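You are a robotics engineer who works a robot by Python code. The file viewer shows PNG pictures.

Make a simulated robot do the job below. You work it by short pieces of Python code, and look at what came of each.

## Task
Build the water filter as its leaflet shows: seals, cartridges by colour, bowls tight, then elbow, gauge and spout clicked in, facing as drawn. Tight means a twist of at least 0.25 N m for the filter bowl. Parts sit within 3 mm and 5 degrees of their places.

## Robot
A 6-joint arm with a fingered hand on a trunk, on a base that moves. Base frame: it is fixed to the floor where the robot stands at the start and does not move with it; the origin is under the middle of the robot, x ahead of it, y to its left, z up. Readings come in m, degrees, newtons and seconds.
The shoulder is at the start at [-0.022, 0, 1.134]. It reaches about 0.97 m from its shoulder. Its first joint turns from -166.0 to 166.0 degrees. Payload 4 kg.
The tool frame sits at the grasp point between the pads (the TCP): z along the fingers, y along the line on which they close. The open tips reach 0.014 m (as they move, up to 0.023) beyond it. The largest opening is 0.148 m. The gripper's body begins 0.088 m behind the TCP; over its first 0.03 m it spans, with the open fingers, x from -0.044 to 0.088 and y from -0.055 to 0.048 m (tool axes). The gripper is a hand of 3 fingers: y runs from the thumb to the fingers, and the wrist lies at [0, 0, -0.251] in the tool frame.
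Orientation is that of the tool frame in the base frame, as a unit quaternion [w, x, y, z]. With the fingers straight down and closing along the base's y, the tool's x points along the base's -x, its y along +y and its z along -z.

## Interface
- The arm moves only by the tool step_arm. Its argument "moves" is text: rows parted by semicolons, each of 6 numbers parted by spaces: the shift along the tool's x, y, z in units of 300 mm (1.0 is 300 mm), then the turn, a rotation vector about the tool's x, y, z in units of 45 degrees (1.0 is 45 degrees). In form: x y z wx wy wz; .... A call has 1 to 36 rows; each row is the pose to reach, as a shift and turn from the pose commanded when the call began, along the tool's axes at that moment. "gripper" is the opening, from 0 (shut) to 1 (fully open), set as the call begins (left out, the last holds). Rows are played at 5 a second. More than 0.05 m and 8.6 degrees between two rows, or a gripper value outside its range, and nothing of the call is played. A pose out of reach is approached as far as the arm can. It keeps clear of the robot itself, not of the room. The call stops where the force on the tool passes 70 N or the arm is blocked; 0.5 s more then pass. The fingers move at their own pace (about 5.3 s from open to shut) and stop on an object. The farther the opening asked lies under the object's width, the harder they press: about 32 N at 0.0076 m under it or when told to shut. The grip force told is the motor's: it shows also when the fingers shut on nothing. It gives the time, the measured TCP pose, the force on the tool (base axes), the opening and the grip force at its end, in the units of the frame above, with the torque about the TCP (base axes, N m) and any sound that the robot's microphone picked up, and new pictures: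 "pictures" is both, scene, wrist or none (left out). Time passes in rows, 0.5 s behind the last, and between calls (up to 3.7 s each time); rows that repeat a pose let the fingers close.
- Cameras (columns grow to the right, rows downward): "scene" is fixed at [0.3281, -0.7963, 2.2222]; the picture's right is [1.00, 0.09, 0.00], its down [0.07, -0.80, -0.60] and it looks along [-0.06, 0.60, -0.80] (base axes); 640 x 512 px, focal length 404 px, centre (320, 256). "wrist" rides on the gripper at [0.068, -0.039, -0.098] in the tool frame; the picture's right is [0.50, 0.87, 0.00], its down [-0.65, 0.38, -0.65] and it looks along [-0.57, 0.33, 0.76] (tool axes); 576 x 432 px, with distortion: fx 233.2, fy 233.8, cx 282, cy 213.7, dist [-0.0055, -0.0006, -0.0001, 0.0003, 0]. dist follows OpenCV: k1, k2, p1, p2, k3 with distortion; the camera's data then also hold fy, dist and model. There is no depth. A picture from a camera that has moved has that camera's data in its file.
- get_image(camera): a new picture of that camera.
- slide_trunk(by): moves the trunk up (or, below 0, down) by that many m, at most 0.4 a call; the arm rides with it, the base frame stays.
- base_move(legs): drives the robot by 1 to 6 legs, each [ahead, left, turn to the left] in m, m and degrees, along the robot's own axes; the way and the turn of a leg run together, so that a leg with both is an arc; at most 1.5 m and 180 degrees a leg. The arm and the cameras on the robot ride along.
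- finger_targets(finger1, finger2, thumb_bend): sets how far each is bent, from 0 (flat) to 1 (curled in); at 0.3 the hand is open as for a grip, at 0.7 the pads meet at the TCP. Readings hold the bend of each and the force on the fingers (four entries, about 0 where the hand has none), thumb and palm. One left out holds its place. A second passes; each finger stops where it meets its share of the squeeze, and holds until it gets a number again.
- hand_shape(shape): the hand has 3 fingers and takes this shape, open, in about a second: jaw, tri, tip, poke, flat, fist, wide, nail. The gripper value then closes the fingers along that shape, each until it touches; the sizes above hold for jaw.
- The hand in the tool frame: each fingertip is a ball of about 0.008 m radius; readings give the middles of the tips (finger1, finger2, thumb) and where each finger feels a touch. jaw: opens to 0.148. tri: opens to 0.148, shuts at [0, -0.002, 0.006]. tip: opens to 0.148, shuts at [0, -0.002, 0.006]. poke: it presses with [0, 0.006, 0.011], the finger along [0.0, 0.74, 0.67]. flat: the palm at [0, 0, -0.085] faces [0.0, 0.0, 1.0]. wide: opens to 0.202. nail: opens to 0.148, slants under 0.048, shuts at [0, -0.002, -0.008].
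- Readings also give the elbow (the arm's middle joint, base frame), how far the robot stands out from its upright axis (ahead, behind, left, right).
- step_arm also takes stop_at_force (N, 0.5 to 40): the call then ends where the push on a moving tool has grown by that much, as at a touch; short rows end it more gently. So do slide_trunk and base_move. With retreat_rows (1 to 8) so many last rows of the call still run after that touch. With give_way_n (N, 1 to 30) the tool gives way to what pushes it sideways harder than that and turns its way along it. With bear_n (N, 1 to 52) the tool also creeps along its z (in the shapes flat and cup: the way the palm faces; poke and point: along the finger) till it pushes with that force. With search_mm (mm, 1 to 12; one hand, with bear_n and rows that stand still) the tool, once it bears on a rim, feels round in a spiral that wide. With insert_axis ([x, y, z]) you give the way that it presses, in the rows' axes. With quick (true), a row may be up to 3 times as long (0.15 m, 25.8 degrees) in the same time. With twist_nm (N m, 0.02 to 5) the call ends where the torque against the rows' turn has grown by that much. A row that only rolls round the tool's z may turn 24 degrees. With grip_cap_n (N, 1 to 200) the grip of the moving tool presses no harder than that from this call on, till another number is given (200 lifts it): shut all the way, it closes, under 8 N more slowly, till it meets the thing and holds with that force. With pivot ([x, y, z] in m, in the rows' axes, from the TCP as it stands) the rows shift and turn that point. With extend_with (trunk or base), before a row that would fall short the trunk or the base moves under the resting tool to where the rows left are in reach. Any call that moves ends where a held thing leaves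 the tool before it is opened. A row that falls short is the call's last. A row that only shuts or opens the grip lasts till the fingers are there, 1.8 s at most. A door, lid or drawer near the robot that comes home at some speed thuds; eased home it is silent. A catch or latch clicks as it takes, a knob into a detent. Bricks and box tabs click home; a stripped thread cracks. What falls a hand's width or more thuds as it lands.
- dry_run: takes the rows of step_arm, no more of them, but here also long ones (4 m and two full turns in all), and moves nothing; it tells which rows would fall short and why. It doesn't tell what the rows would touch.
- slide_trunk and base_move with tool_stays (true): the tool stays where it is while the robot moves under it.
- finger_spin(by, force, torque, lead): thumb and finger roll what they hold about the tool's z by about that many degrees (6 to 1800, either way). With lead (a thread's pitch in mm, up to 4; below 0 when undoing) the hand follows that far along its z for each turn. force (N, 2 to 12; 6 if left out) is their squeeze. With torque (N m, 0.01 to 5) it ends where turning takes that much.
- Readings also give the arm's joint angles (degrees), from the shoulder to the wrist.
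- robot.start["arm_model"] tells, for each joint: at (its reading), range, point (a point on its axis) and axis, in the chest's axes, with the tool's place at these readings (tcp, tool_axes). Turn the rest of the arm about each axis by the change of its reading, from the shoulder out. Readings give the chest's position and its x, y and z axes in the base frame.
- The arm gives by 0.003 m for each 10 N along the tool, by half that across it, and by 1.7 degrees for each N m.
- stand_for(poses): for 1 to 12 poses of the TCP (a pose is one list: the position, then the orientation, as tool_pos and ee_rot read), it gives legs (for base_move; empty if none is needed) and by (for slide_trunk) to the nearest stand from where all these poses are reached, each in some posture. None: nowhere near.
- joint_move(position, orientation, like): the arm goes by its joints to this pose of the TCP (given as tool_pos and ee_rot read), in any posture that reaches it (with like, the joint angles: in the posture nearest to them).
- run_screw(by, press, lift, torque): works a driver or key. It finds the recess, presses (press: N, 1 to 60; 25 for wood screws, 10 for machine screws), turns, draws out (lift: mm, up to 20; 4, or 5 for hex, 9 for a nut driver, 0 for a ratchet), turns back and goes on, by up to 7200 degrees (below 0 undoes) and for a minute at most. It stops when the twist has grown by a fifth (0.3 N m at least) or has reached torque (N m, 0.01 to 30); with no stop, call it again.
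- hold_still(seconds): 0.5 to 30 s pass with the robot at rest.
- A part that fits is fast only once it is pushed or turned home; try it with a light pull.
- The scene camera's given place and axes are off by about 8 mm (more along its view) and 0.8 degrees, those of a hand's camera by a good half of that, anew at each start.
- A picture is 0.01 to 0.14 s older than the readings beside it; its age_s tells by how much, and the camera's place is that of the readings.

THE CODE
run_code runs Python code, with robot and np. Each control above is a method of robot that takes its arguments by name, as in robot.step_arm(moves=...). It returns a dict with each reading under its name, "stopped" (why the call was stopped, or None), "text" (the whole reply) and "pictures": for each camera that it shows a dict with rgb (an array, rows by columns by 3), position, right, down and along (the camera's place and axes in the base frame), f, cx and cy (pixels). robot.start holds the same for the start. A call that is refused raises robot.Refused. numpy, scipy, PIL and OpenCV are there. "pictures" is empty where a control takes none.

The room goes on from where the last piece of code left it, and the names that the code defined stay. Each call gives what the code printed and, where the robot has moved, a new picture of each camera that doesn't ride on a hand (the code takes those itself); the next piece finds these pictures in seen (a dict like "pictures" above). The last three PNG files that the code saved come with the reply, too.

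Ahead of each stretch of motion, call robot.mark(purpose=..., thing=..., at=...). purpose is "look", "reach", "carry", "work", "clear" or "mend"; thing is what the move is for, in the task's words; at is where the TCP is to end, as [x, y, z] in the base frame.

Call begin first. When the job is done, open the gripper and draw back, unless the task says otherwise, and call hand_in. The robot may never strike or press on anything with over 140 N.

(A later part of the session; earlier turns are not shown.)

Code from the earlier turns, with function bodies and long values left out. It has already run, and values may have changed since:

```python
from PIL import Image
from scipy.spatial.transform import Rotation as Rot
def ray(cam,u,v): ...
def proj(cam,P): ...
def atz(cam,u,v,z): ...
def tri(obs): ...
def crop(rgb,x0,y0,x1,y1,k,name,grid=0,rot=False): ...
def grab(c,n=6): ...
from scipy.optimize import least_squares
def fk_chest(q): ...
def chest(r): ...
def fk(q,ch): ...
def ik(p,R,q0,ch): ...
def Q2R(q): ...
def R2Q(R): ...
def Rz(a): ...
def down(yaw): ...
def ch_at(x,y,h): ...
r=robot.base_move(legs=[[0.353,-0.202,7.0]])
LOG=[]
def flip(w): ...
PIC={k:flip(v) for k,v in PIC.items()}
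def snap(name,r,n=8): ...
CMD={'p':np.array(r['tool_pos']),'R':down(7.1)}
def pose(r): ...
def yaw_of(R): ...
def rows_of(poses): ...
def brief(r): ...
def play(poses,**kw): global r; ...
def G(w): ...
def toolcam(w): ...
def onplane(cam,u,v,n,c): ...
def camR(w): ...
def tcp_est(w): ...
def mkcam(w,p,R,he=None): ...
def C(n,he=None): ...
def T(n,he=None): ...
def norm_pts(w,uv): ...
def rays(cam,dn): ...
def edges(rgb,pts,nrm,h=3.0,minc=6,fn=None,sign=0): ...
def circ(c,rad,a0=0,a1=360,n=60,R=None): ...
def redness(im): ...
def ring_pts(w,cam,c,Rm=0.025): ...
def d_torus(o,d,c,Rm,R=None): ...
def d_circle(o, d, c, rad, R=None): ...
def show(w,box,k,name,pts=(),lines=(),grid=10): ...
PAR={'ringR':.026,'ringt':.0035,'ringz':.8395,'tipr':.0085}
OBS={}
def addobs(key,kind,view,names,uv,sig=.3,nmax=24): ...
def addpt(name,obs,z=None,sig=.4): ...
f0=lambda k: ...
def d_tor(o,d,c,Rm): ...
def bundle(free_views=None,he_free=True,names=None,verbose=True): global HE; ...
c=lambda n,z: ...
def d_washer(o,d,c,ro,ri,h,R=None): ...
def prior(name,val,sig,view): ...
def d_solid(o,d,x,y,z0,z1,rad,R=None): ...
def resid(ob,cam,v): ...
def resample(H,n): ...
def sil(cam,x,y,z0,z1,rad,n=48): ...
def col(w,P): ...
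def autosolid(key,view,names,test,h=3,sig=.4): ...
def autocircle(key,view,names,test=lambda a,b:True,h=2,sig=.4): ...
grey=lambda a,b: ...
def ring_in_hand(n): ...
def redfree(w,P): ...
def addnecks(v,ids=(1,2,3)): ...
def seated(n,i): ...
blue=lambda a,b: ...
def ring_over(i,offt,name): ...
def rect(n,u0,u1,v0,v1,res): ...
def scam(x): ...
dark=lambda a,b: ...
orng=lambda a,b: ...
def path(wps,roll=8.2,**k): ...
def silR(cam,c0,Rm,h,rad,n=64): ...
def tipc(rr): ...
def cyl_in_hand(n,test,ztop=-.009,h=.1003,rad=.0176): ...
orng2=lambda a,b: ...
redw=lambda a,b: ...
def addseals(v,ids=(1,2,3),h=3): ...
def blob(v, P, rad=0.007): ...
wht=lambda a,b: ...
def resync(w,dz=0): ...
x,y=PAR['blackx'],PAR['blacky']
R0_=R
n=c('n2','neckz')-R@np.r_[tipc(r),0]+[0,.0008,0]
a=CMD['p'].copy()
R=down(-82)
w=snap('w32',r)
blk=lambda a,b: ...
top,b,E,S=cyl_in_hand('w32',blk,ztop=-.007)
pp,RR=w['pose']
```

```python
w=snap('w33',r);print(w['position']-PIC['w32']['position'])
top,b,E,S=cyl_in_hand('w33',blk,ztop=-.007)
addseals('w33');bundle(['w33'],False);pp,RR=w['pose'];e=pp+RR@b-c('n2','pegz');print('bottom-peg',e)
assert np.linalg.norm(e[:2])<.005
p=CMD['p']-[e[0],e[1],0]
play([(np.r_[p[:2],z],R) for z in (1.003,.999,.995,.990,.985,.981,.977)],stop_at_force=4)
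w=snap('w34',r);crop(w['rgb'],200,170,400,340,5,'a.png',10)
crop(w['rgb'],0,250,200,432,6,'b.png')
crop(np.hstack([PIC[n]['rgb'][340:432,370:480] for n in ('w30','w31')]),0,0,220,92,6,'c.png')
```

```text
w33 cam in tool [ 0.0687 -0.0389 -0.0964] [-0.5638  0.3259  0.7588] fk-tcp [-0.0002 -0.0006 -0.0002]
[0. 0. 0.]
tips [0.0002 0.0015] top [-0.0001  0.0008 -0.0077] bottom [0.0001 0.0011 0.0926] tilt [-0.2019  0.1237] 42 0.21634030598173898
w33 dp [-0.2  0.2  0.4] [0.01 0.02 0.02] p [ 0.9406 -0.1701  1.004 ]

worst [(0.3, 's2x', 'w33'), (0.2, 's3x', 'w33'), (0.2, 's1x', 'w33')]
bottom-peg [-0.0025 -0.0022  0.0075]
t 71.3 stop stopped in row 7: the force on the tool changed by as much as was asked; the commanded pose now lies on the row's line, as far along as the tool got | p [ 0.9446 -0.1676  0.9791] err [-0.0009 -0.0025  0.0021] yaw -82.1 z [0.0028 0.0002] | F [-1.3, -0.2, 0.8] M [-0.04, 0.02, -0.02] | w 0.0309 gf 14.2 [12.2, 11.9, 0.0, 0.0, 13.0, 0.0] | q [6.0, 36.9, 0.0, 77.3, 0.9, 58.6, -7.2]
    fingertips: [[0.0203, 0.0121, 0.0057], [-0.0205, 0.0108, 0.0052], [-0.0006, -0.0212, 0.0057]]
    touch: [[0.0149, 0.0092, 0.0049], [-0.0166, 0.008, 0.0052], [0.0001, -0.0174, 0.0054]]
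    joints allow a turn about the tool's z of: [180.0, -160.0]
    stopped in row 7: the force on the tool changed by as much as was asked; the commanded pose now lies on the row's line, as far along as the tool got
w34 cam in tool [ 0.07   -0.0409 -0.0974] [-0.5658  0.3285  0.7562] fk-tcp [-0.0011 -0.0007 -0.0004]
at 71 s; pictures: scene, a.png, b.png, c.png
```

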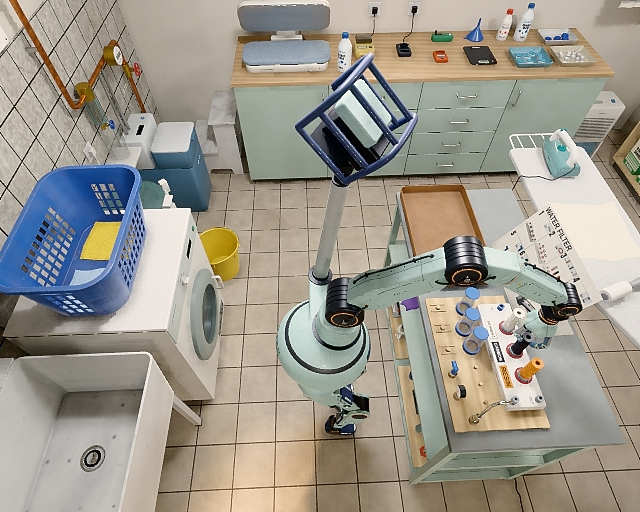

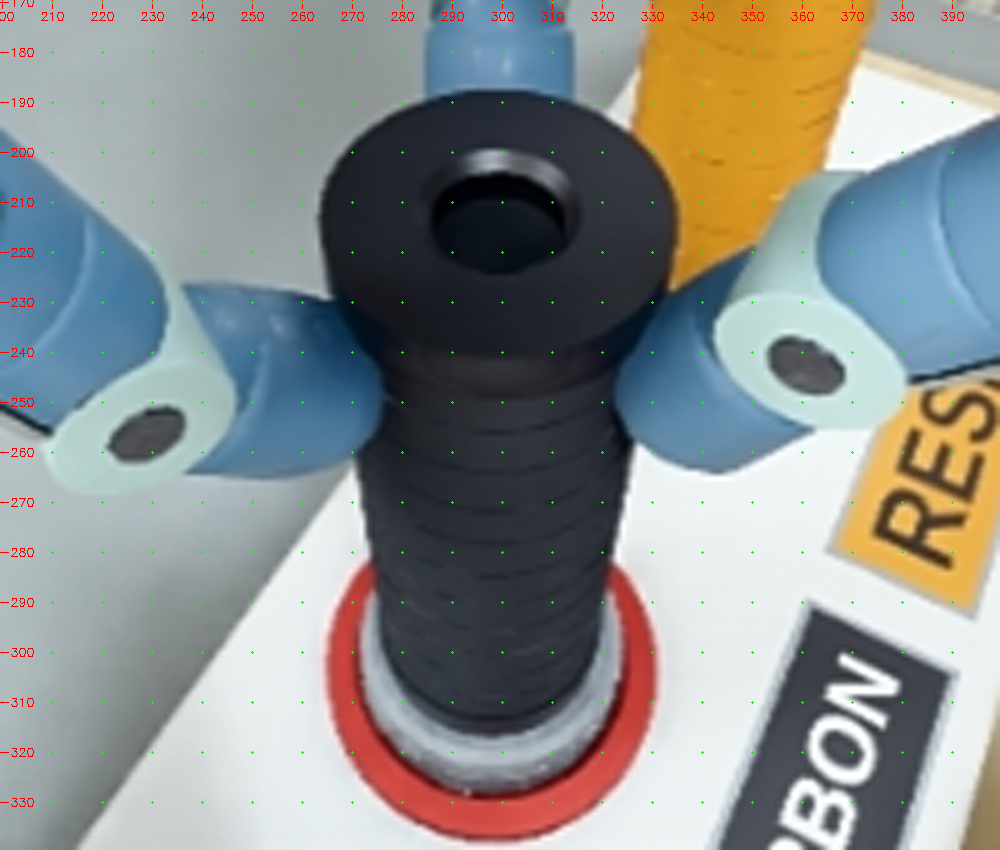

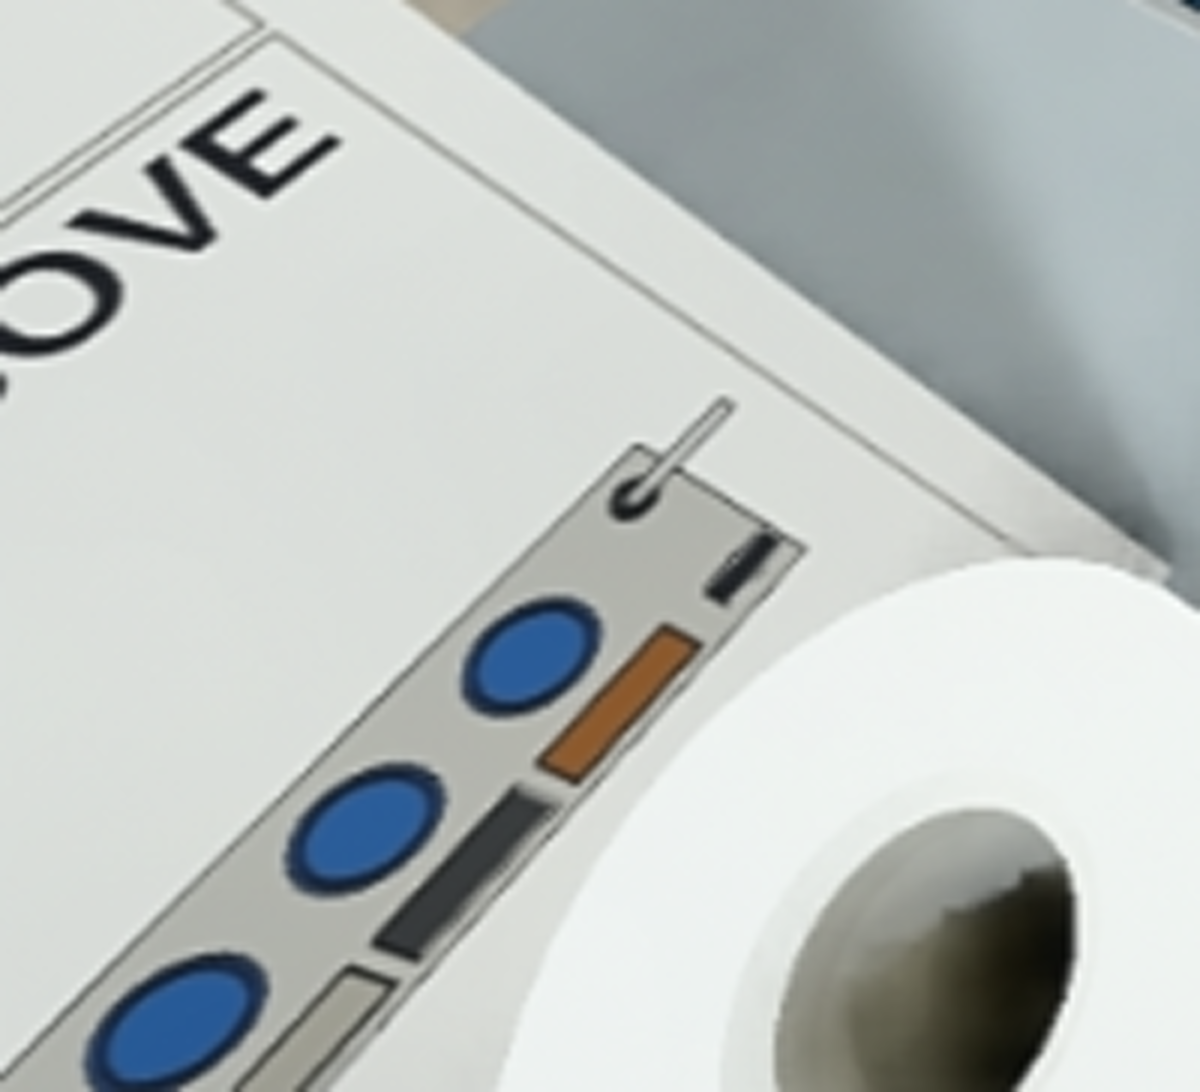

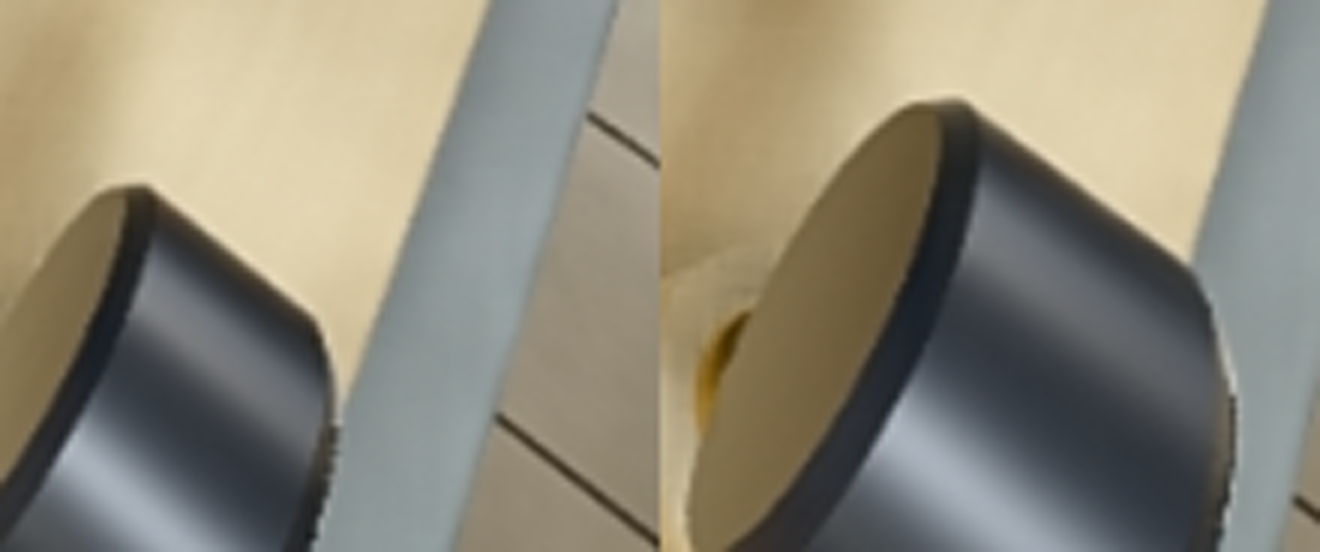

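```python
addseals('w34');bundle(['w34'],False,verbose=False);resync(PIC['w34'],-.0003)
a=CMD['p'].copy()
robot.mark(purpose='clear',thing='black cartridge',at=[a[0],a[1],1.02])
play([(a,R)],gripper=G(0.05))
x,y=PAR['bowl3x'],PAR['bowl3y'];R=down(-20)
robot.mark(purpose='reach',thing='filter bowl',at=[x,y,0.945])
play(path([(np.r_[a[:2],1.028],down(-74)),([x+.03,y,1.025],down(-33)),([x,y,0.98],R)],step=0.04,blend=0.018),gripper=G(0.066))
w=snap('w35',r)
E=[autosolid(f'col{i}','w35',[f'bowl{i}x',f'bowl{i}y','boardz','colz','colr'],blue,h=2) for i in (1,2,3)]+[autosolid(f'cap{i}','w35',[f'bowl{i}x',f'bowl{i}y','capz0','bowlz','capr'],blue) for i in (1,3)]+addseals('w35')
bundle(['w35'],False)
show(w,(0,0,576,432),2,'a.png',[],[sil(C('w35'),PAR[f'bowl{i}x'],PAR[f'bowl{i}y'],PAR[a_],PAR[b_],PAR[r_])[0] for i in (1,2,3) for a_,b_,r_ in (('capz0','bowlz','capr'),('boardz','colz','colr'))],grid=20)
```

```text
resync [-0.0015 -0.0019  0.0021]
t 72.3 stop None | p [ 0.9448 -0.1676  0.9788] err [ 0.0008 -0.0006 -0.0003] yaw -82.1 z [0.0013 0.0015] | F [0.1, -0.5, 0.1] M [0.0, 0.03, 0.0] | w 0.0508 gf 0.0 [0.1, 0.1, 0.1, 0.0, 0.1, 0.1] | q [6.0, 36.9, 0.0, 77.3, 1.0, 58.6, -7.2]
    mean force: [-0.32, 0.01, 0.65]
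    fingertips: [[0.0283, 0.0171, 0.0062], [-0.0287, 0.0157, 0.0062], [-0.0001, -0.0326, 0.0066]]
    joints allow a turn about the tool's z of: [180.0, -160.0]
t 74.8 stop None | p [ 0.8083 -0.1496  0.9794] err [ 0.002   0.0008 -0.0006] yaw -19.8 z [ 0.002  -0.0003] | F [-0.5, -0.2, 0.4] M [-0.01, 0.01, -0.03] | w 0.0661 gf 0.1 [0.0, 0.1, 0.1, 0.0, 0.1, 0.0] | q [3.5, 19.2, 0.0, 109.9, 0.8, 43.6, -67.0]
    fingertips: [[0.035, 0.0207, 0.0064], [-0.0348, 0.0201, 0.006], [-0.0005, -0.0413, 0.0059]]
    joints allow a turn about the tool's z of: [240.0, -100.0]
w35 cam in tool [ 0.0679 -0.0401 -0.0956] [-0.567   0.3266  0.7561] fk-tcp [-0.001  -0.0014 -0.0012]
w35 dp [-0.4  1.1  0.3] [-0.11 -0.06 -0.1 ] p [ 0.8077 -0.1494  0.9793]

worst [(1.5, 'bowl3x', 'w35'), (1.4, 'bowl3x', 'w35'), (1.2, 'bowl1x', 'w35'), (1.1, 'bowl1x', 'w35'), (0.7, 's3x', 'w35')]
at 75 s; pictures: scene, a.png
```

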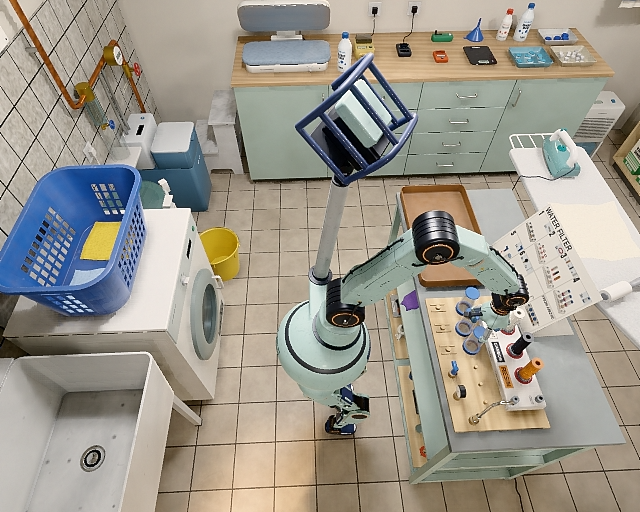

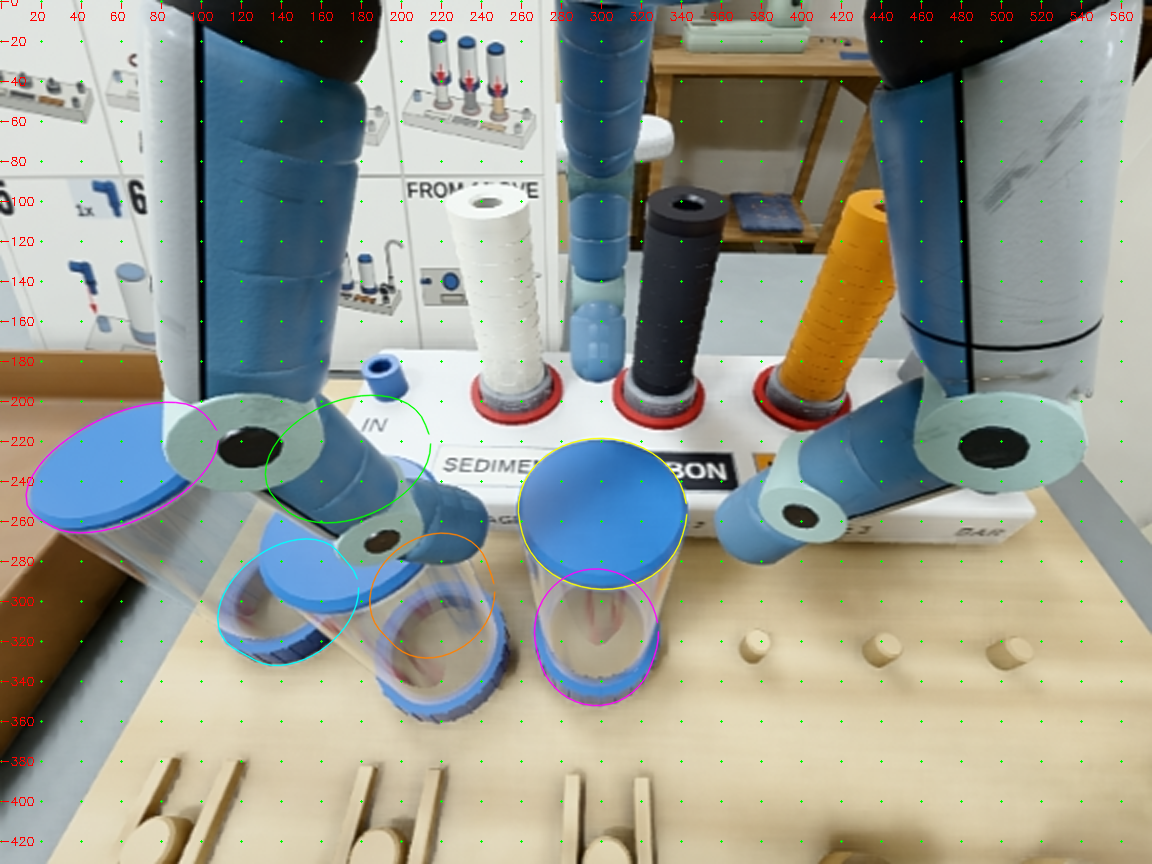

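```python
nb=atz(C('w35'),220,322,PAR['colz']);print(nb,c('bowl2','colz'))
ims=[]
for v in ('w12','w13','w15','w16','w18','w21'):
    show(PIC[v],(0,0,576,432),1,'t.png',[],[sil(C(v),PAR['bowl2x'],PAR['bowl2y'],PAR['boardz'],PAR['colz'],PAR['colr'])[0],sil(C(v),nb[0],nb[1],PAR['boardz'],PAR['colz'],PAR['colr'])[0]],grid=0);ims.append(np.array(Image.open('t.png')))
import os;os.remove('t.png')
Image.fromarray(np.vstack([np.hstack(ims[i:i+2]) for i in (0,2,4)])).save('a.png')
for p_,R_,rr in LOG: print(rr['t'],rr['chest position'],rr['trunk travel left (down, up)'],rr['robot x, y, heading'],[k for k in rr if 'sound' in k or 'hear' in k])
```

```text
[ 0.7861 -0.0822  0.8495] [ 0.8123 -0.0662  0.8495]
5.0 [0.3115, -0.1855, 1.1372] [-0.282, 0.035] [0.3669, -0.1783, 7.1] []
6.6 [0.3114, -0.1855, 1.1371] [-0.282, 0.035] [0.3669, -0.1783, 7.1] []
7.7 [0.3119, -0.1851, 1.1371] [-0.282, 0.035] [0.3669, -0.1784, 7.1] []
8.8 [0.3123, -0.1849, 1.137] [-0.282, 0.035] [0.3669, -0.1783, 7.2] []
9.7 [0.3113, -0.1859, 1.1369] [-0.282, 0.035] [0.3669, -0.1783, 7.1] []
12.8 [0.3112, -0.1859, 1.137] [-0.282, 0.035] [0.3669, -0.1783, 7.2] []
14.1 [0.3112, -0.1859, 1.1369] [-0.282, 0.035] [0.3669, -0.1783, 7.2] []
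15.0 [0.3113, -0.1859, 1.1369] [-0.282, 0.035] [0.3669, -0.1783, 7.2] []
16.7 [0.3112, -0.186, 1.1369] [-0.282, 0.035] [0.3669, -0.1783, 7.2] []
20.0 [0.3112, -0.1859, 1.137] [-0.282, 0.035] [0.3669, -0.1783, 7.2] []
21.4 [0.3113, -0.1859, 1.1369] [-0.282, 0.035] [0.3669, -0.1783, 7.2] []
24.6 [0.3113, -0.1859, 1.137] [-0.282, 0.035] [0.3669, -0.1783, 7.2] []
25.7 [0.3112, -0.1858, 1.1369] [-0.282, 0.035] [0.3669, -0.1783, 7.2] []
28.0 [0.3111, -0.1859, 1.1369] [-0.282, 0.035] [0.3669, -0.1783, 7.2] []
31.2 [0.3112, -0.186, 1.137] [-0.282, 0.035] [0.3669, -0.1783, 7.2] []
32.7 [0.3112, -0.1859, 1.1369] [-0.282, 0.035] [0.3669, -0.1783, 7.2] []
36.0 [0.3113, -0.1859, 1.137] [-0.282, 0.035] [0.3669, -0.1783, 7.2] []
36.9 [0.3112, -0.1859, 1.1369] [-0.282, 0.035] [0.3669, -0.1783, 7.1] []
39.2 [0.3113, -0.1859, 1.1369] [-0.282, 0.035] [0.3669, -0.1783, 7.2] []
41.6 [0.3112, -0.1858, 1.1369] [-0.282, 0.035] [0.3669, -0.1783, 7.2] []
42.6 [0.3113, -0.1858, 1.1369] [-0.282, 0.035] [0.3669, -0.1783, 7.2] []
44.1 [0.3113, -0.1859, 1.1369] [-0.282, 0.035] [0.3669, -0.1783, 7.2] []
46.6 [0.3113, -0.1858, 1.1369] [-0.282, 0.035] [0.3669, -0.1783, 7.2] []
48.7 [0.3111, -0.1859, 1.1369] [-0.282, 0.035] [0.3669, -0.1783, 7.2] []
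49.7 [0.3112, -0.1859, 1.1369] [-0.282, 0.035] [0.3669, -0.1783, 7.2] []
52.2 [0.3113, -0.1859, 1.1369] [-0.282, 0.035] [0.3669, -0.1783, 7.2] []
53.1 [0.3113, -0.1859, 1.1369] [-0.282, 0.035] [0.3669, -0.1783, 7.2] []
54.6 [0.3113, -0.1859, 1.1369] [-0.282, 0.035] [0.3669, -0.1783, 7.2] []
57.2 [0.3113, -0.1859, 1.1369] [-0.282, 0.035] [0.3669, -0.1784, 7.2] []
59.4 [0.3111, -0.1858, 1.1369] [-0.282, 0.035] [0.3669, -0.1783, 7.2] []
60.4 [0.3112, -0.1859, 1.1369] [-0.282, 0.035] [0.3669, -0.1783, 7.1] []
62.9 [0.3112, -0.186, 1.1369] [-0.282, 0.035] [0.3669, -0.1783, 7.2] []
64.8 [0.3113, -0.1859, 1.1369] [-0.282, 0.035] [0.3669, -0.1783, 7.2] []
66.5 [0.3113, -0.1859, 1.1369] [-0.282, 0.035] [0.3669, -0.1783, 7.2] []
69.1 [0.3113, -0.1859, 1.1369] [-0.282, 0.035] [0.3669, -0.1783, 7.2] []
71.3 [0.3111, -0.1859, 1.1369] [-0.282, 0.035] [0.3669, -0.1783, 7.2] []
72.3 [0.3112, -0.1859, 1.1369] [-0.282, 0.035] [0.3669, -0.1783, 7.2] []
74.8 [0.3112, -0.1859, 1.1369] [-0.282, 0.035] [0.3669, -0.1783, 7.2] []
at 75 s; pictures: a.png
```

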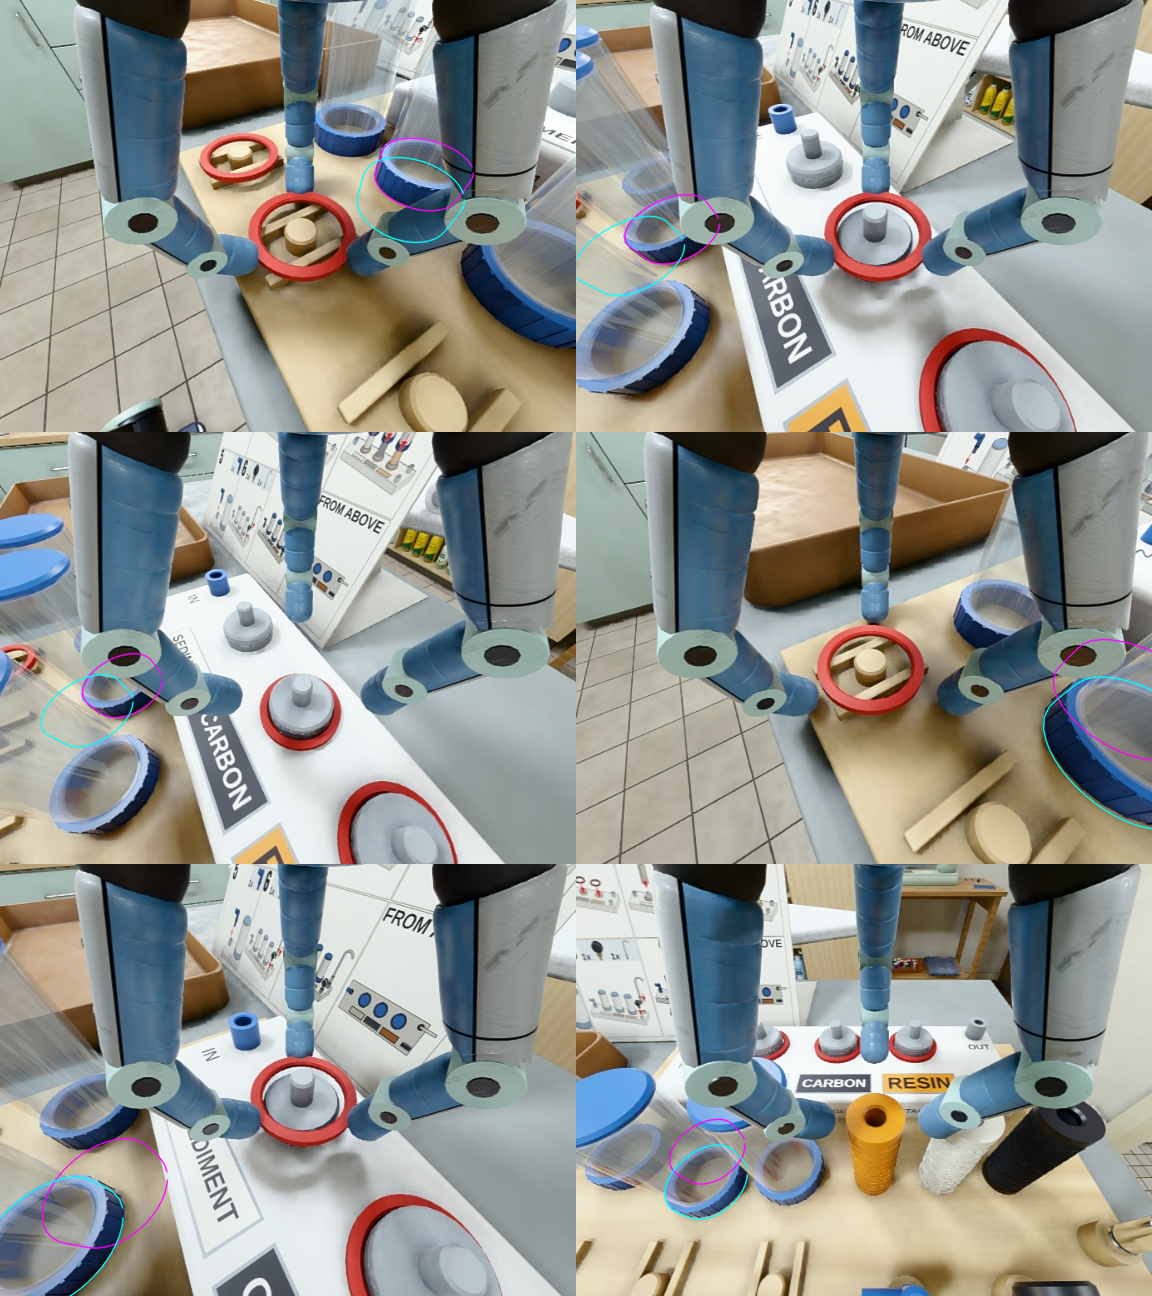

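```python
for k in [k for k in OBS if k[0] in('col2','cap2')]:
    if k[1]=='w35' or k[1]=='w21': OBS.pop(k)
    else: OBS[k]['names']=['oldb2x','oldb2y']+OBS[k]['names'][2:]
PAR['oldb2x'],PAR['oldb2y']=PAR['bowl2x'],PAR['bowl2y'];PAR['bowl2x'],PAR['bowl2y']=nb[0]+.001,nb[1]
for v in ('w21','w28','w35'): autosolid('col2n',v,['bowl2x','bowl2y','boardz','colz','colr'],blue);autosolid('cap2n',v,['bowl2x','bowl2y','capz0','bowlz','capr'],blue)
bundle([],False,['bowl2x','bowl2y'])
resync(PIC['w35'])
R=down(16)
play([([x,y,z],down(a_)) for z,a_ in ((.9793,-15),(.9785,-7),(.976,1),(.970,9),(.960,14),(.950,16),(.945,16))])
w=snap('w36',r);crop(w['rgb'],0,0,576,432,2,'a.png',20)
assert not r['stopped'] and abs(r['wrist_force'][2])<2.5 and max(r['finger forces'])<.5
play([(CMD['p'],R)]*3,gripper=0,grip_cap_n=16)
w=snap('w37',r);crop(w['rgb'],150,130,450,370,4,'b.png',20)
```

```text
bowl2x 0.7872(0.1), bowl2y -0.0815(0.1)
worst [(1.7, 'bowl2x', 'w28'), (1.4, 'bowl2x', 'w35'), (1.4, 'bowl2x', 'w21'), (1.3, 'bowl2x', 'w21'), (1.1, 'bowl2x', 'w35')]
resync [ 0.0014  0.0009 -0.0007]
t 76.5 stop None | p [ 0.805  -0.1504  0.945 ] err [-0.0013 -0.      0.    ] yaw 16.1 z [-0.0006  0.004 ] | F [0.5, -0.7, 0.2] M [0.03, 0.01, 0.01] | w 0.0661 gf 0.1 [0.0, 0.0, 0.1, 0.0, 0.0, 0.0] | q [3.5, 22.5, 0.0, 111.4, 1.1, 39.0, -103.2]
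    fingertips: [[0.035, 0.0207, 0.0064], [-0.0348, 0.0201, 0.006], [-0.0005, -0.0413, 0.0059]]
    joints allow a turn about the tool's z of: [270.0, -70.0]
w36 cam in tool [ 0.068  -0.0383 -0.0957] [-0.5663  0.3255  0.7572] fk-tcp [-0.0001 -0.0003 -0.0004]
t 78.3 stop None | p [ 0.805  -0.1506  0.9448] err [-0.0013 -0.0002 -0.0002] yaw 16.0 z [-0.0025  0.0037] | F [-0.1, 0.5, -0.3] M [0.03, 0.0, 0.0] | w 0.0465 gf 16.2 [12.6, 13.0, 0.0, 0.0, 13.7, 0.0] | q [3.5, 22.5, 0.0, 111.5, 1.1, 38.9, -103.2]
    mean force: [0.18, -0.13, 0.18]
    fingertips: [[0.0264, 0.0163, 0.0055], [-0.0268, 0.0143, 0.0053], [-0.0003, -0.0291, 0.0046]]
    touch: [[0.0208, 0.0141, 0.0055], [-0.0225, 0.0124, 0.0048], [0.001, -0.024, 0.0046]]
    joints allow a turn about the tool's z of: [270.0, -70.0]
w37 cam in tool [ 0.0682 -0.0381 -0.0956] [-0.5677  0.3258  0.7561] fk-tcp [-0.0006 -0.0002 -0.0006]
at 78 s; pictures: scene, a.png, b.png
```

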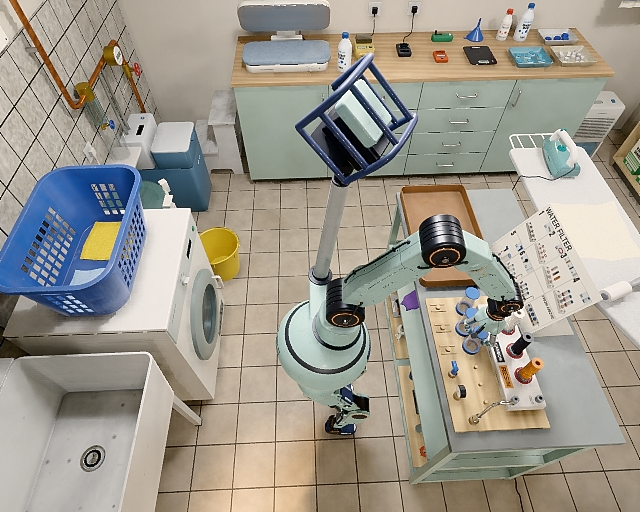

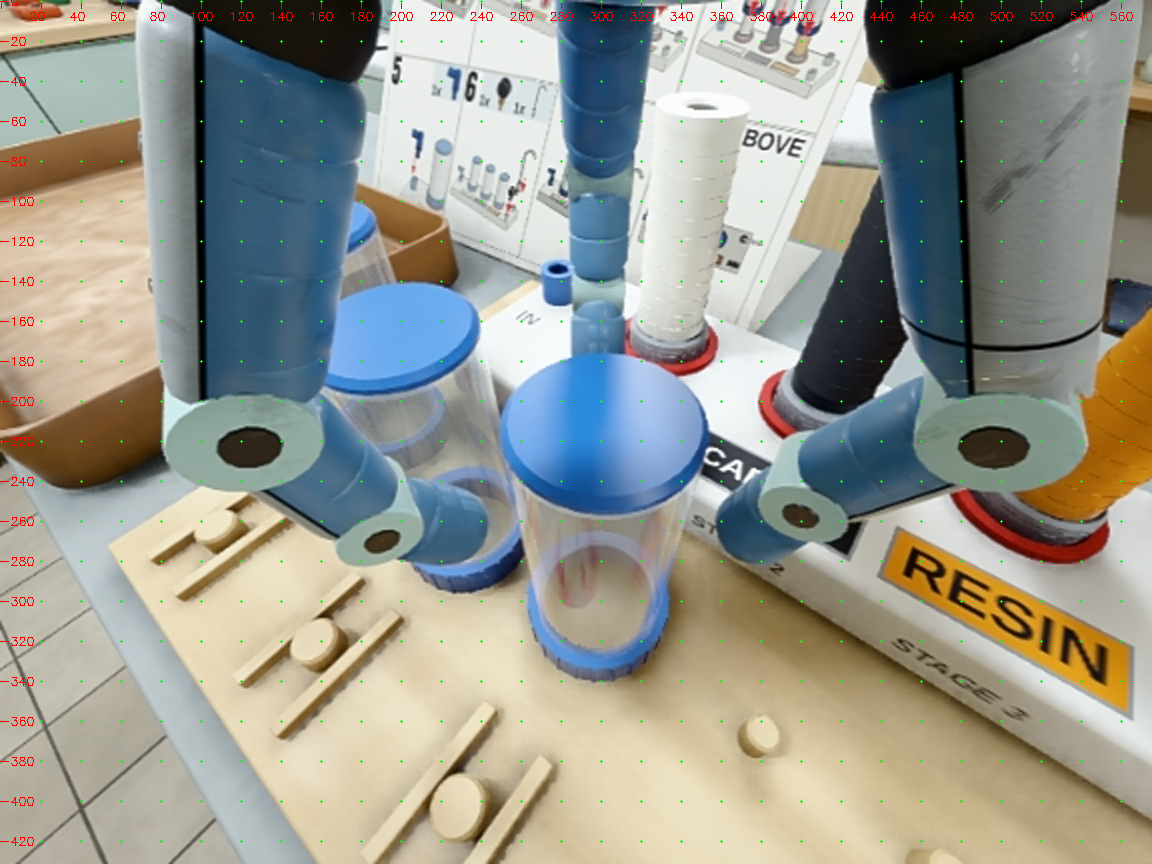

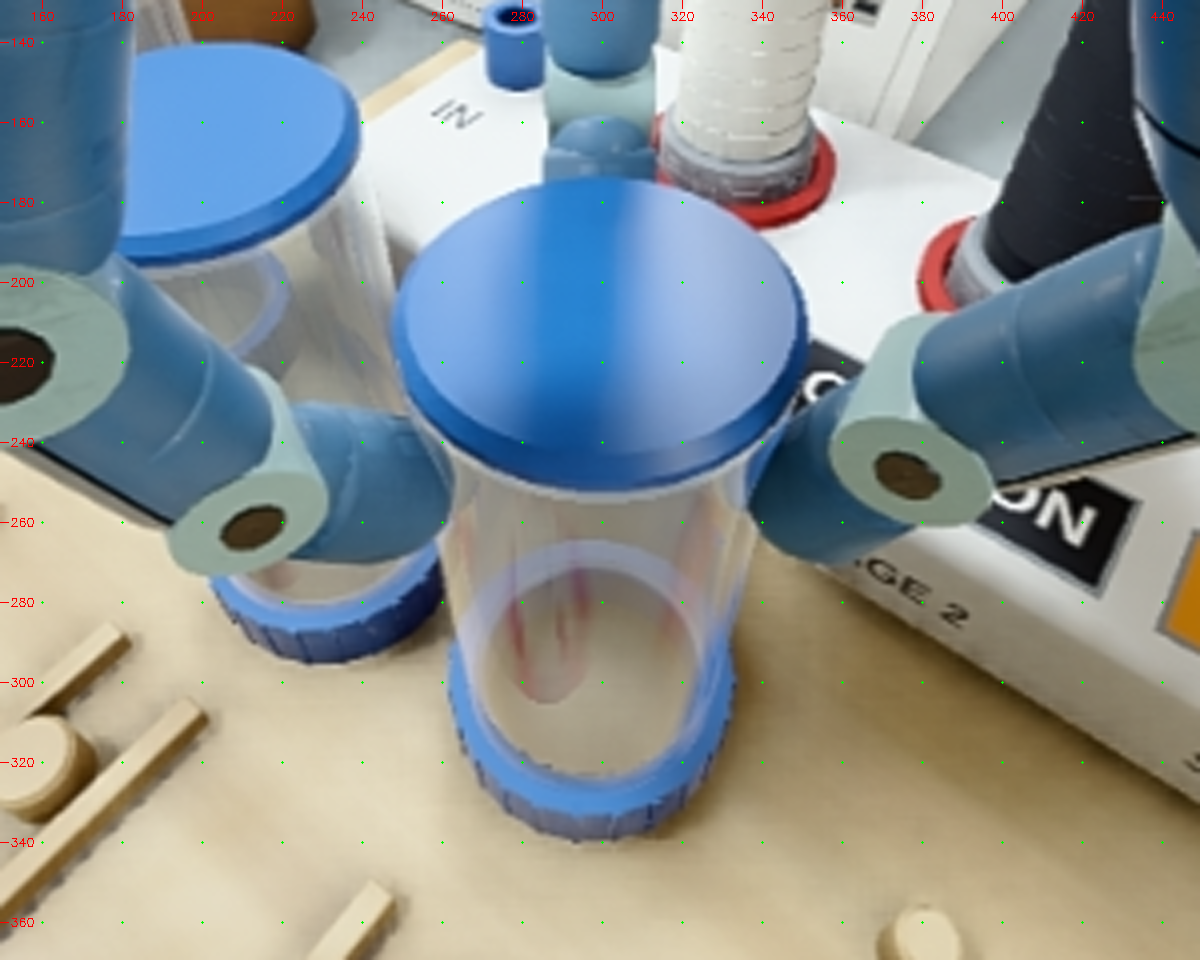

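```python
def bowl_in_hand(n,zb=.1135):
    w=PIC[n];cam=T(n);tc_=tipc(w['r']);x=np.r_[tc_,zb,0,0];RM=lambda x:Rot.from_rotvec([x[3],x[4],0]).as_matrix()
    H=PAR['bowlz']-PAR['boardz'];parts=[(0,-(PAR['colz']-PAR['boardz']),PAR['colr']),(-H,PAR['bowlz']-PAR['capz0'],PAR['capr'])]
    for hh in (4,2,1.5):
        Es=[]
        for z0,h,rad in parts:
            P,N=silR(cam,x[:3]+RM(x)[:,2]*z0,RM(x),h,rad);E,ok=edges(w['rgb'],P,N,hh,fn=lambda im:im[...,2]-im[...,0],sign=-1,minc=4);ok&=blue(col(w,E-1.5*N),col(w,E+2*N));Es.append(E[ok])
        ds=[rays(cam,norm_pts(w,E)) for E in Es]
        def f(x):
            out=[]
            for (o,d),(z0,h,rad) in zip(ds,parts):
                c0=x[:3]+RM(x)[:,2]*z0;out.append(d_solid(o,d,c0[0],c0[1],c0[2],c0[2]+h,rad,RM(x))*1e3)
            return np.concatenate(out)
        q=least_squares(f,x,loss='soft_l1',f_scale=.2,x_scale=1e-3);x=q.x
    print('tips',tc_,'bottom',x[:3],'top',x[:3]-RM(x)[:,2]*H,'tilt',np.degrees(x[3:]),[len(e) for e in Es],round(np.std(q.fun),2))
    return x[:3],x[:3]-RM(x)[:,2]*H,np.vstack(Es)
def bowl_check(name,i):
    w=snap(name,r);b,t,E=bowl_in_hand(name);Es=addseals(name);Es.append(autosolid('insock',name,['inx','iny','topz','sockz','sockr'],blue) if i==1 else [])
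    if any(len(e)>=5 for e in Es): bundle([name],False)
    pp,RR=w.get('pose') or tcp_est(w);e=pp+RR@b-c(f'n{i}','neckz');print('bottom-neck',e,'top-neck',pp+RR@t-c(f'n{i}','neckz'),'tcp-neck',pp-c(f'n{i}','neckz'))
    show(w,(120,150,480,432),3,'a.png',[E]+[e_ for e_ in Es if len(e_)],[sil(C(name),PAR[f'n{i}x'],PAR[f'n{i}y'],PAR['neckz'],PAR['neckz']+.1005,PAR['cartr'])[0]],grid=20)
    return e
bowl_in_hand('w37')
R=down(68);n=c('n3','neckz')-R@np.r_[tipc(r),0];a=CMD['p'].copy()
robot.mark(purpose='carry',thing='filter bowl',at=[n[0],n[1],0.99])
play(path([(np.r_[a[:2],0.99],down(18)),([.85,-.19,1.135],down(45)),(np.r_[n[:2],1.135],down(66)),(np.r_[n[:2],1.11],R)],step=0.032,blend=0.022))
e=bowl_check('w38',3)
```

```text
tips [0.0003 0.0011] bottom [ 0.0005 -0.0003  0.1132] top [-0.0017  0.0014 -0.0105] tilt [0.7908 1.0395] [21, 47] 0.41
t 81.4 stop None | p [ 0.9571 -0.2555  1.1088] err [-0.0004 -0.0009 -0.0012] yaw 67.8 z [-0.0011  0.0017] | F [0.1, 0.2, -1.6] M [0.01, 0.03, 0.0] | w 0.0461 gf 15.9 [14.3, 13.1, 0.1, 0.1, 14.5, 0.0] | q [14.7, 34.1, 0.0, 60.5, 1.9, 78.7, -165.6]
    fingertips: [[0.0261, 0.0152, 0.0043], [-0.0256, 0.016, 0.005], [0.0008, -0.03, 0.0051]]
    touch: [[0.0225, 0.0132, 0.0045], [-0.0215, 0.0119, 0.0053], [0.0009, -0.0247, 0.0055]]
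    joints allow a turn about the tool's z of: [330.0, 0.0]
w38 cam in tool [ 0.0662 -0.0381 -0.0981] [-0.5665  0.3278  0.7561] fk-tcp [-0.0007  0.0004 -0.0002]
tips [0.     0.0001] bottom [-0.      0.0003  0.112 ] top [ 0.0008  0.0004 -0.0118] tilt [ 0.0623 -0.3938] [45, 30] 0.42
w38 dp [-0.  -0.8  0.1] [-0.11  0.    0.  ] p [ 0.9574 -0.2553  1.1097]

worst [(0.3, 's3x', 'w38')]
bottom-neck [ 0.0006 -0.0007  0.1133] top-neck [ 0.0003 -0.0014  0.237 ] tcp-neck [ 0.001  -0.0008  0.2253]
at 81 s; pictures: scene, a.png
```

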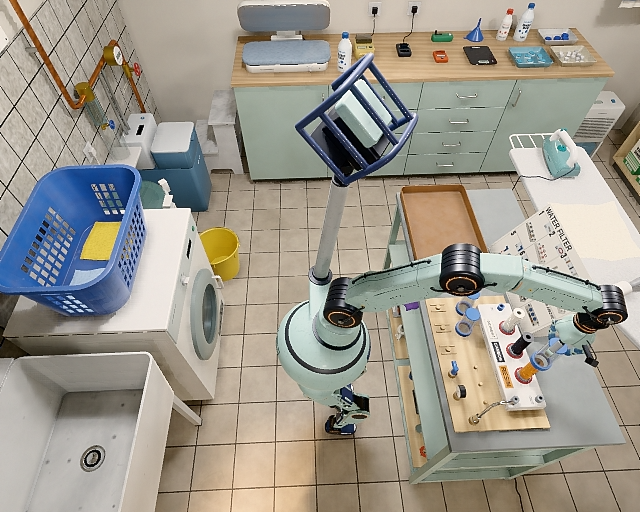

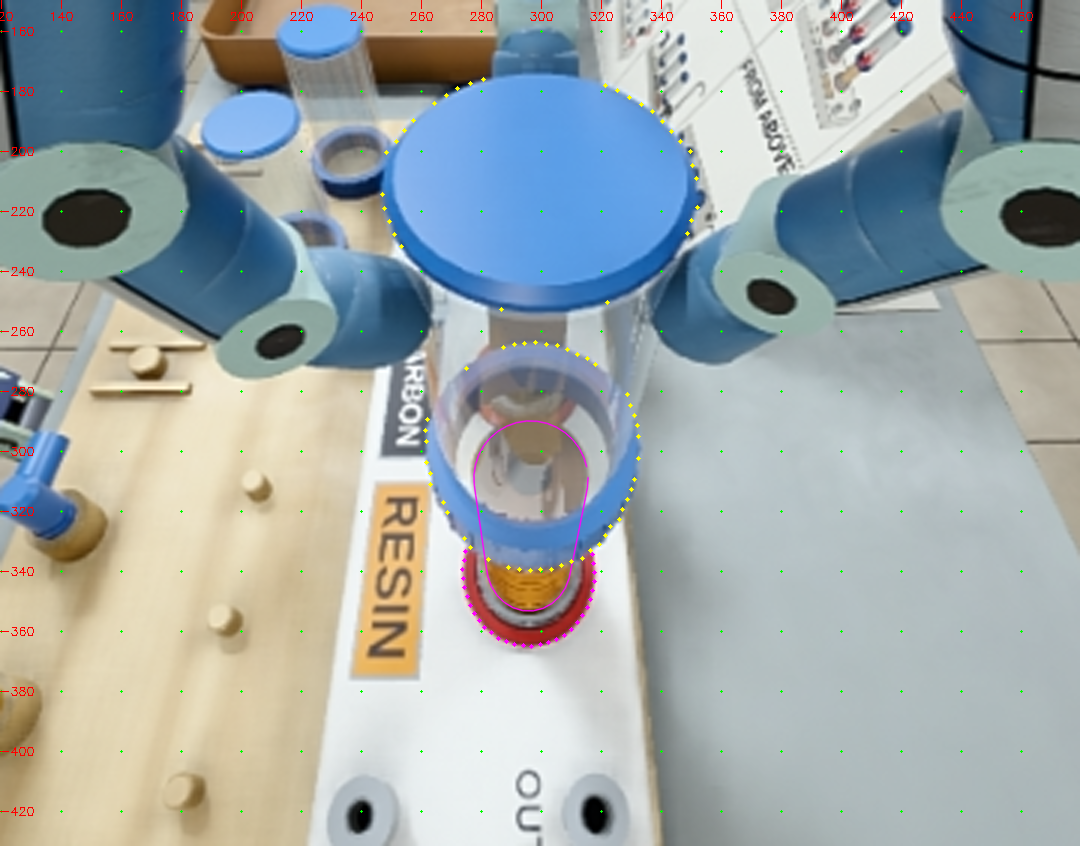

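```python
p=CMD['p']-[e[0],e[1],0]
play([(np.r_[p[:2],z],R) for z in (1.104,1.095,1.083,1.066,1.048,1.03,1.015,1.007,1.0035)])
e=bowl_check('w39',3)
```

```text
t 83.7 stop None | p [ 0.9545 -0.2564  1.0037] err [-0.0025 -0.0025  0.0002] yaw 67.8 z [-0.0011  0.0017] | F [-0.6, 0.4, -0.6] M [0.03, 0.0, -0.04] | w 0.0461 gf 15.6 [13.3, 13.3, 0.0, 0.0, 15.2, 0.1] | q [14.5, 38.1, 0.0, 71.1, 2.1, 64.1, -165.9]
    fingertips: [[0.0261, 0.0152, 0.0043], [-0.0261, 0.015, 0.0054], [0.0008, -0.03, 0.0051]]
    touch: [[0.0219, 0.0125, 0.0049], [-0.0233, 0.0115, 0.0048], [0.0007, -0.0252, 0.005]]
    joints allow a turn about the tool's z of: [330.0, 0.0]
w39 cam in tool [ 0.065  -0.0397 -0.0961] [-0.567   0.3259  0.7566] fk-tcp [-0.0002  0.0005 -0.0012]
tips [0.0001 0.0001] bottom [-0.0002  0.0002  0.1134] top [-0.0012  0.0014 -0.0104] tilt [0.5465 0.4618] [38, 41] 0.29
w39 dp [-0.  -0.4 -0.1] [-0.03  0.   -0.  ] p [ 0.9558 -0.2555  1.0034]

worst [(0.3, 's3x', 'w39')]
bottom-neck [-0.0008 -0.0007  0.0056] top-neck [-0.0014  0.0006  0.1293] tcp-neck [-0.0006 -0.001   0.119 ]
at 84 s; pictures: scene, a.png
```

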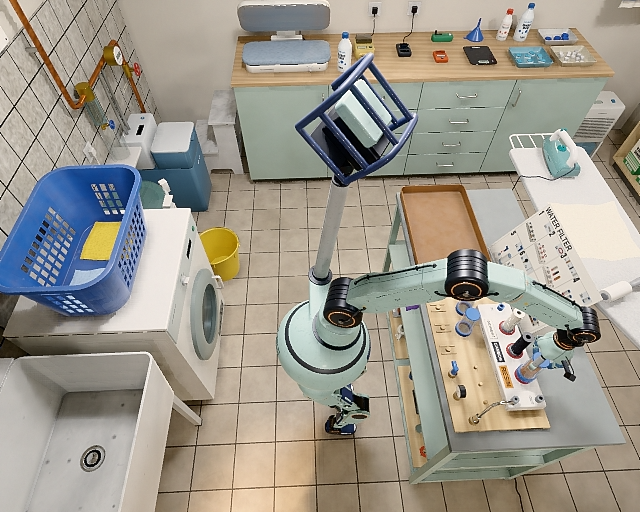

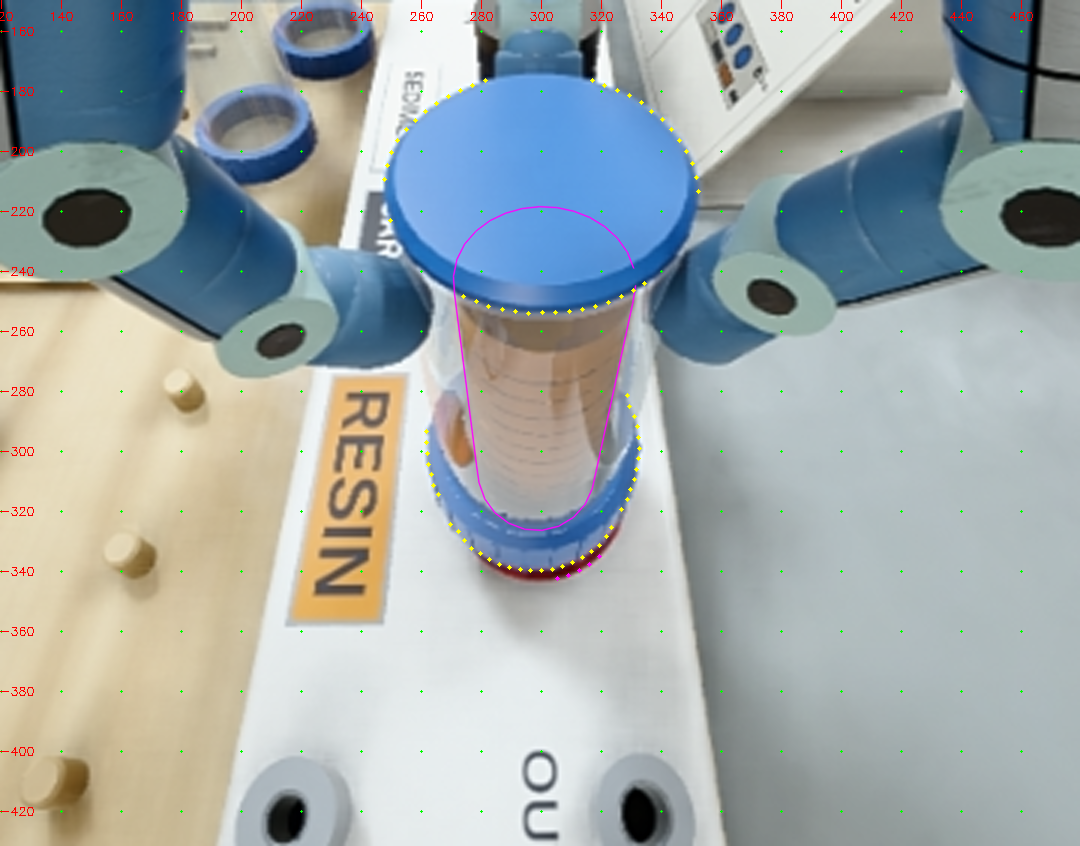

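```python
p=CMD['p']-[e[0],e[1],0]
play([(np.r_[p[:2],z],R) for z in (1.001,.998,.995,.992,.989,.986)],stop_at_force=5)
e=bowl_check('w40',3)
```

```text
t 85.2 stop stopped in row 5: the force on the tool changed by as much as was asked; the commanded pose now lies on the row's line, as far along as the tool got | p [ 0.9562 -0.2551  0.9943] err [-0.0016 -0.0019  0.0083] yaw 67.8 z [0. 0.] | F [1.4, 0.5, 0.1] M [-0.01, 0.02, 0.08] | w 0.0465 gf 16.1 [13.8, 15.0, 0.0, 0.1, 15.5, 0.1] | q [14.4, 38.8, 0.0, 71.2, 2.0, 63.2, -165.8]
    fingertips: [[0.0261, 0.0152, 0.0043], [-0.0261, 0.015, 0.0054], [0.0008, -0.03, 0.0051]]
    touch: [[0.021, 0.0129, 0.0054], [-0.023, 0.0122, 0.0052], [0.0011, -0.0249, 0.0049]]
    joints allow a turn about the tool's z of: [330.0, 0.0]
    stopped in row 5: the force on the tool changed by as much as was asked; the commanded pose now lies on the row's line, as far along as the tool got
w40 cam in tool [ 0.0679 -0.0384 -0.0977] [-0.566   0.3271  0.7567] fk-tcp [-0.0003 -0.0006  0.0001]
tips [0.0001 0.0001] bottom [-0.0005  0.0006  0.1132] top [-0.001   0.0012 -0.0105] tilt [0.2785 0.2302] [36, 41] 0.29
bottom-neck [-0.0005  0.0002 -0.0028] top-neck [-0.0008  0.0009  0.121 ] tcp-neck [-0.0001 -0.0005  0.1104]
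at 85 s; pictures: scene, a.png
```

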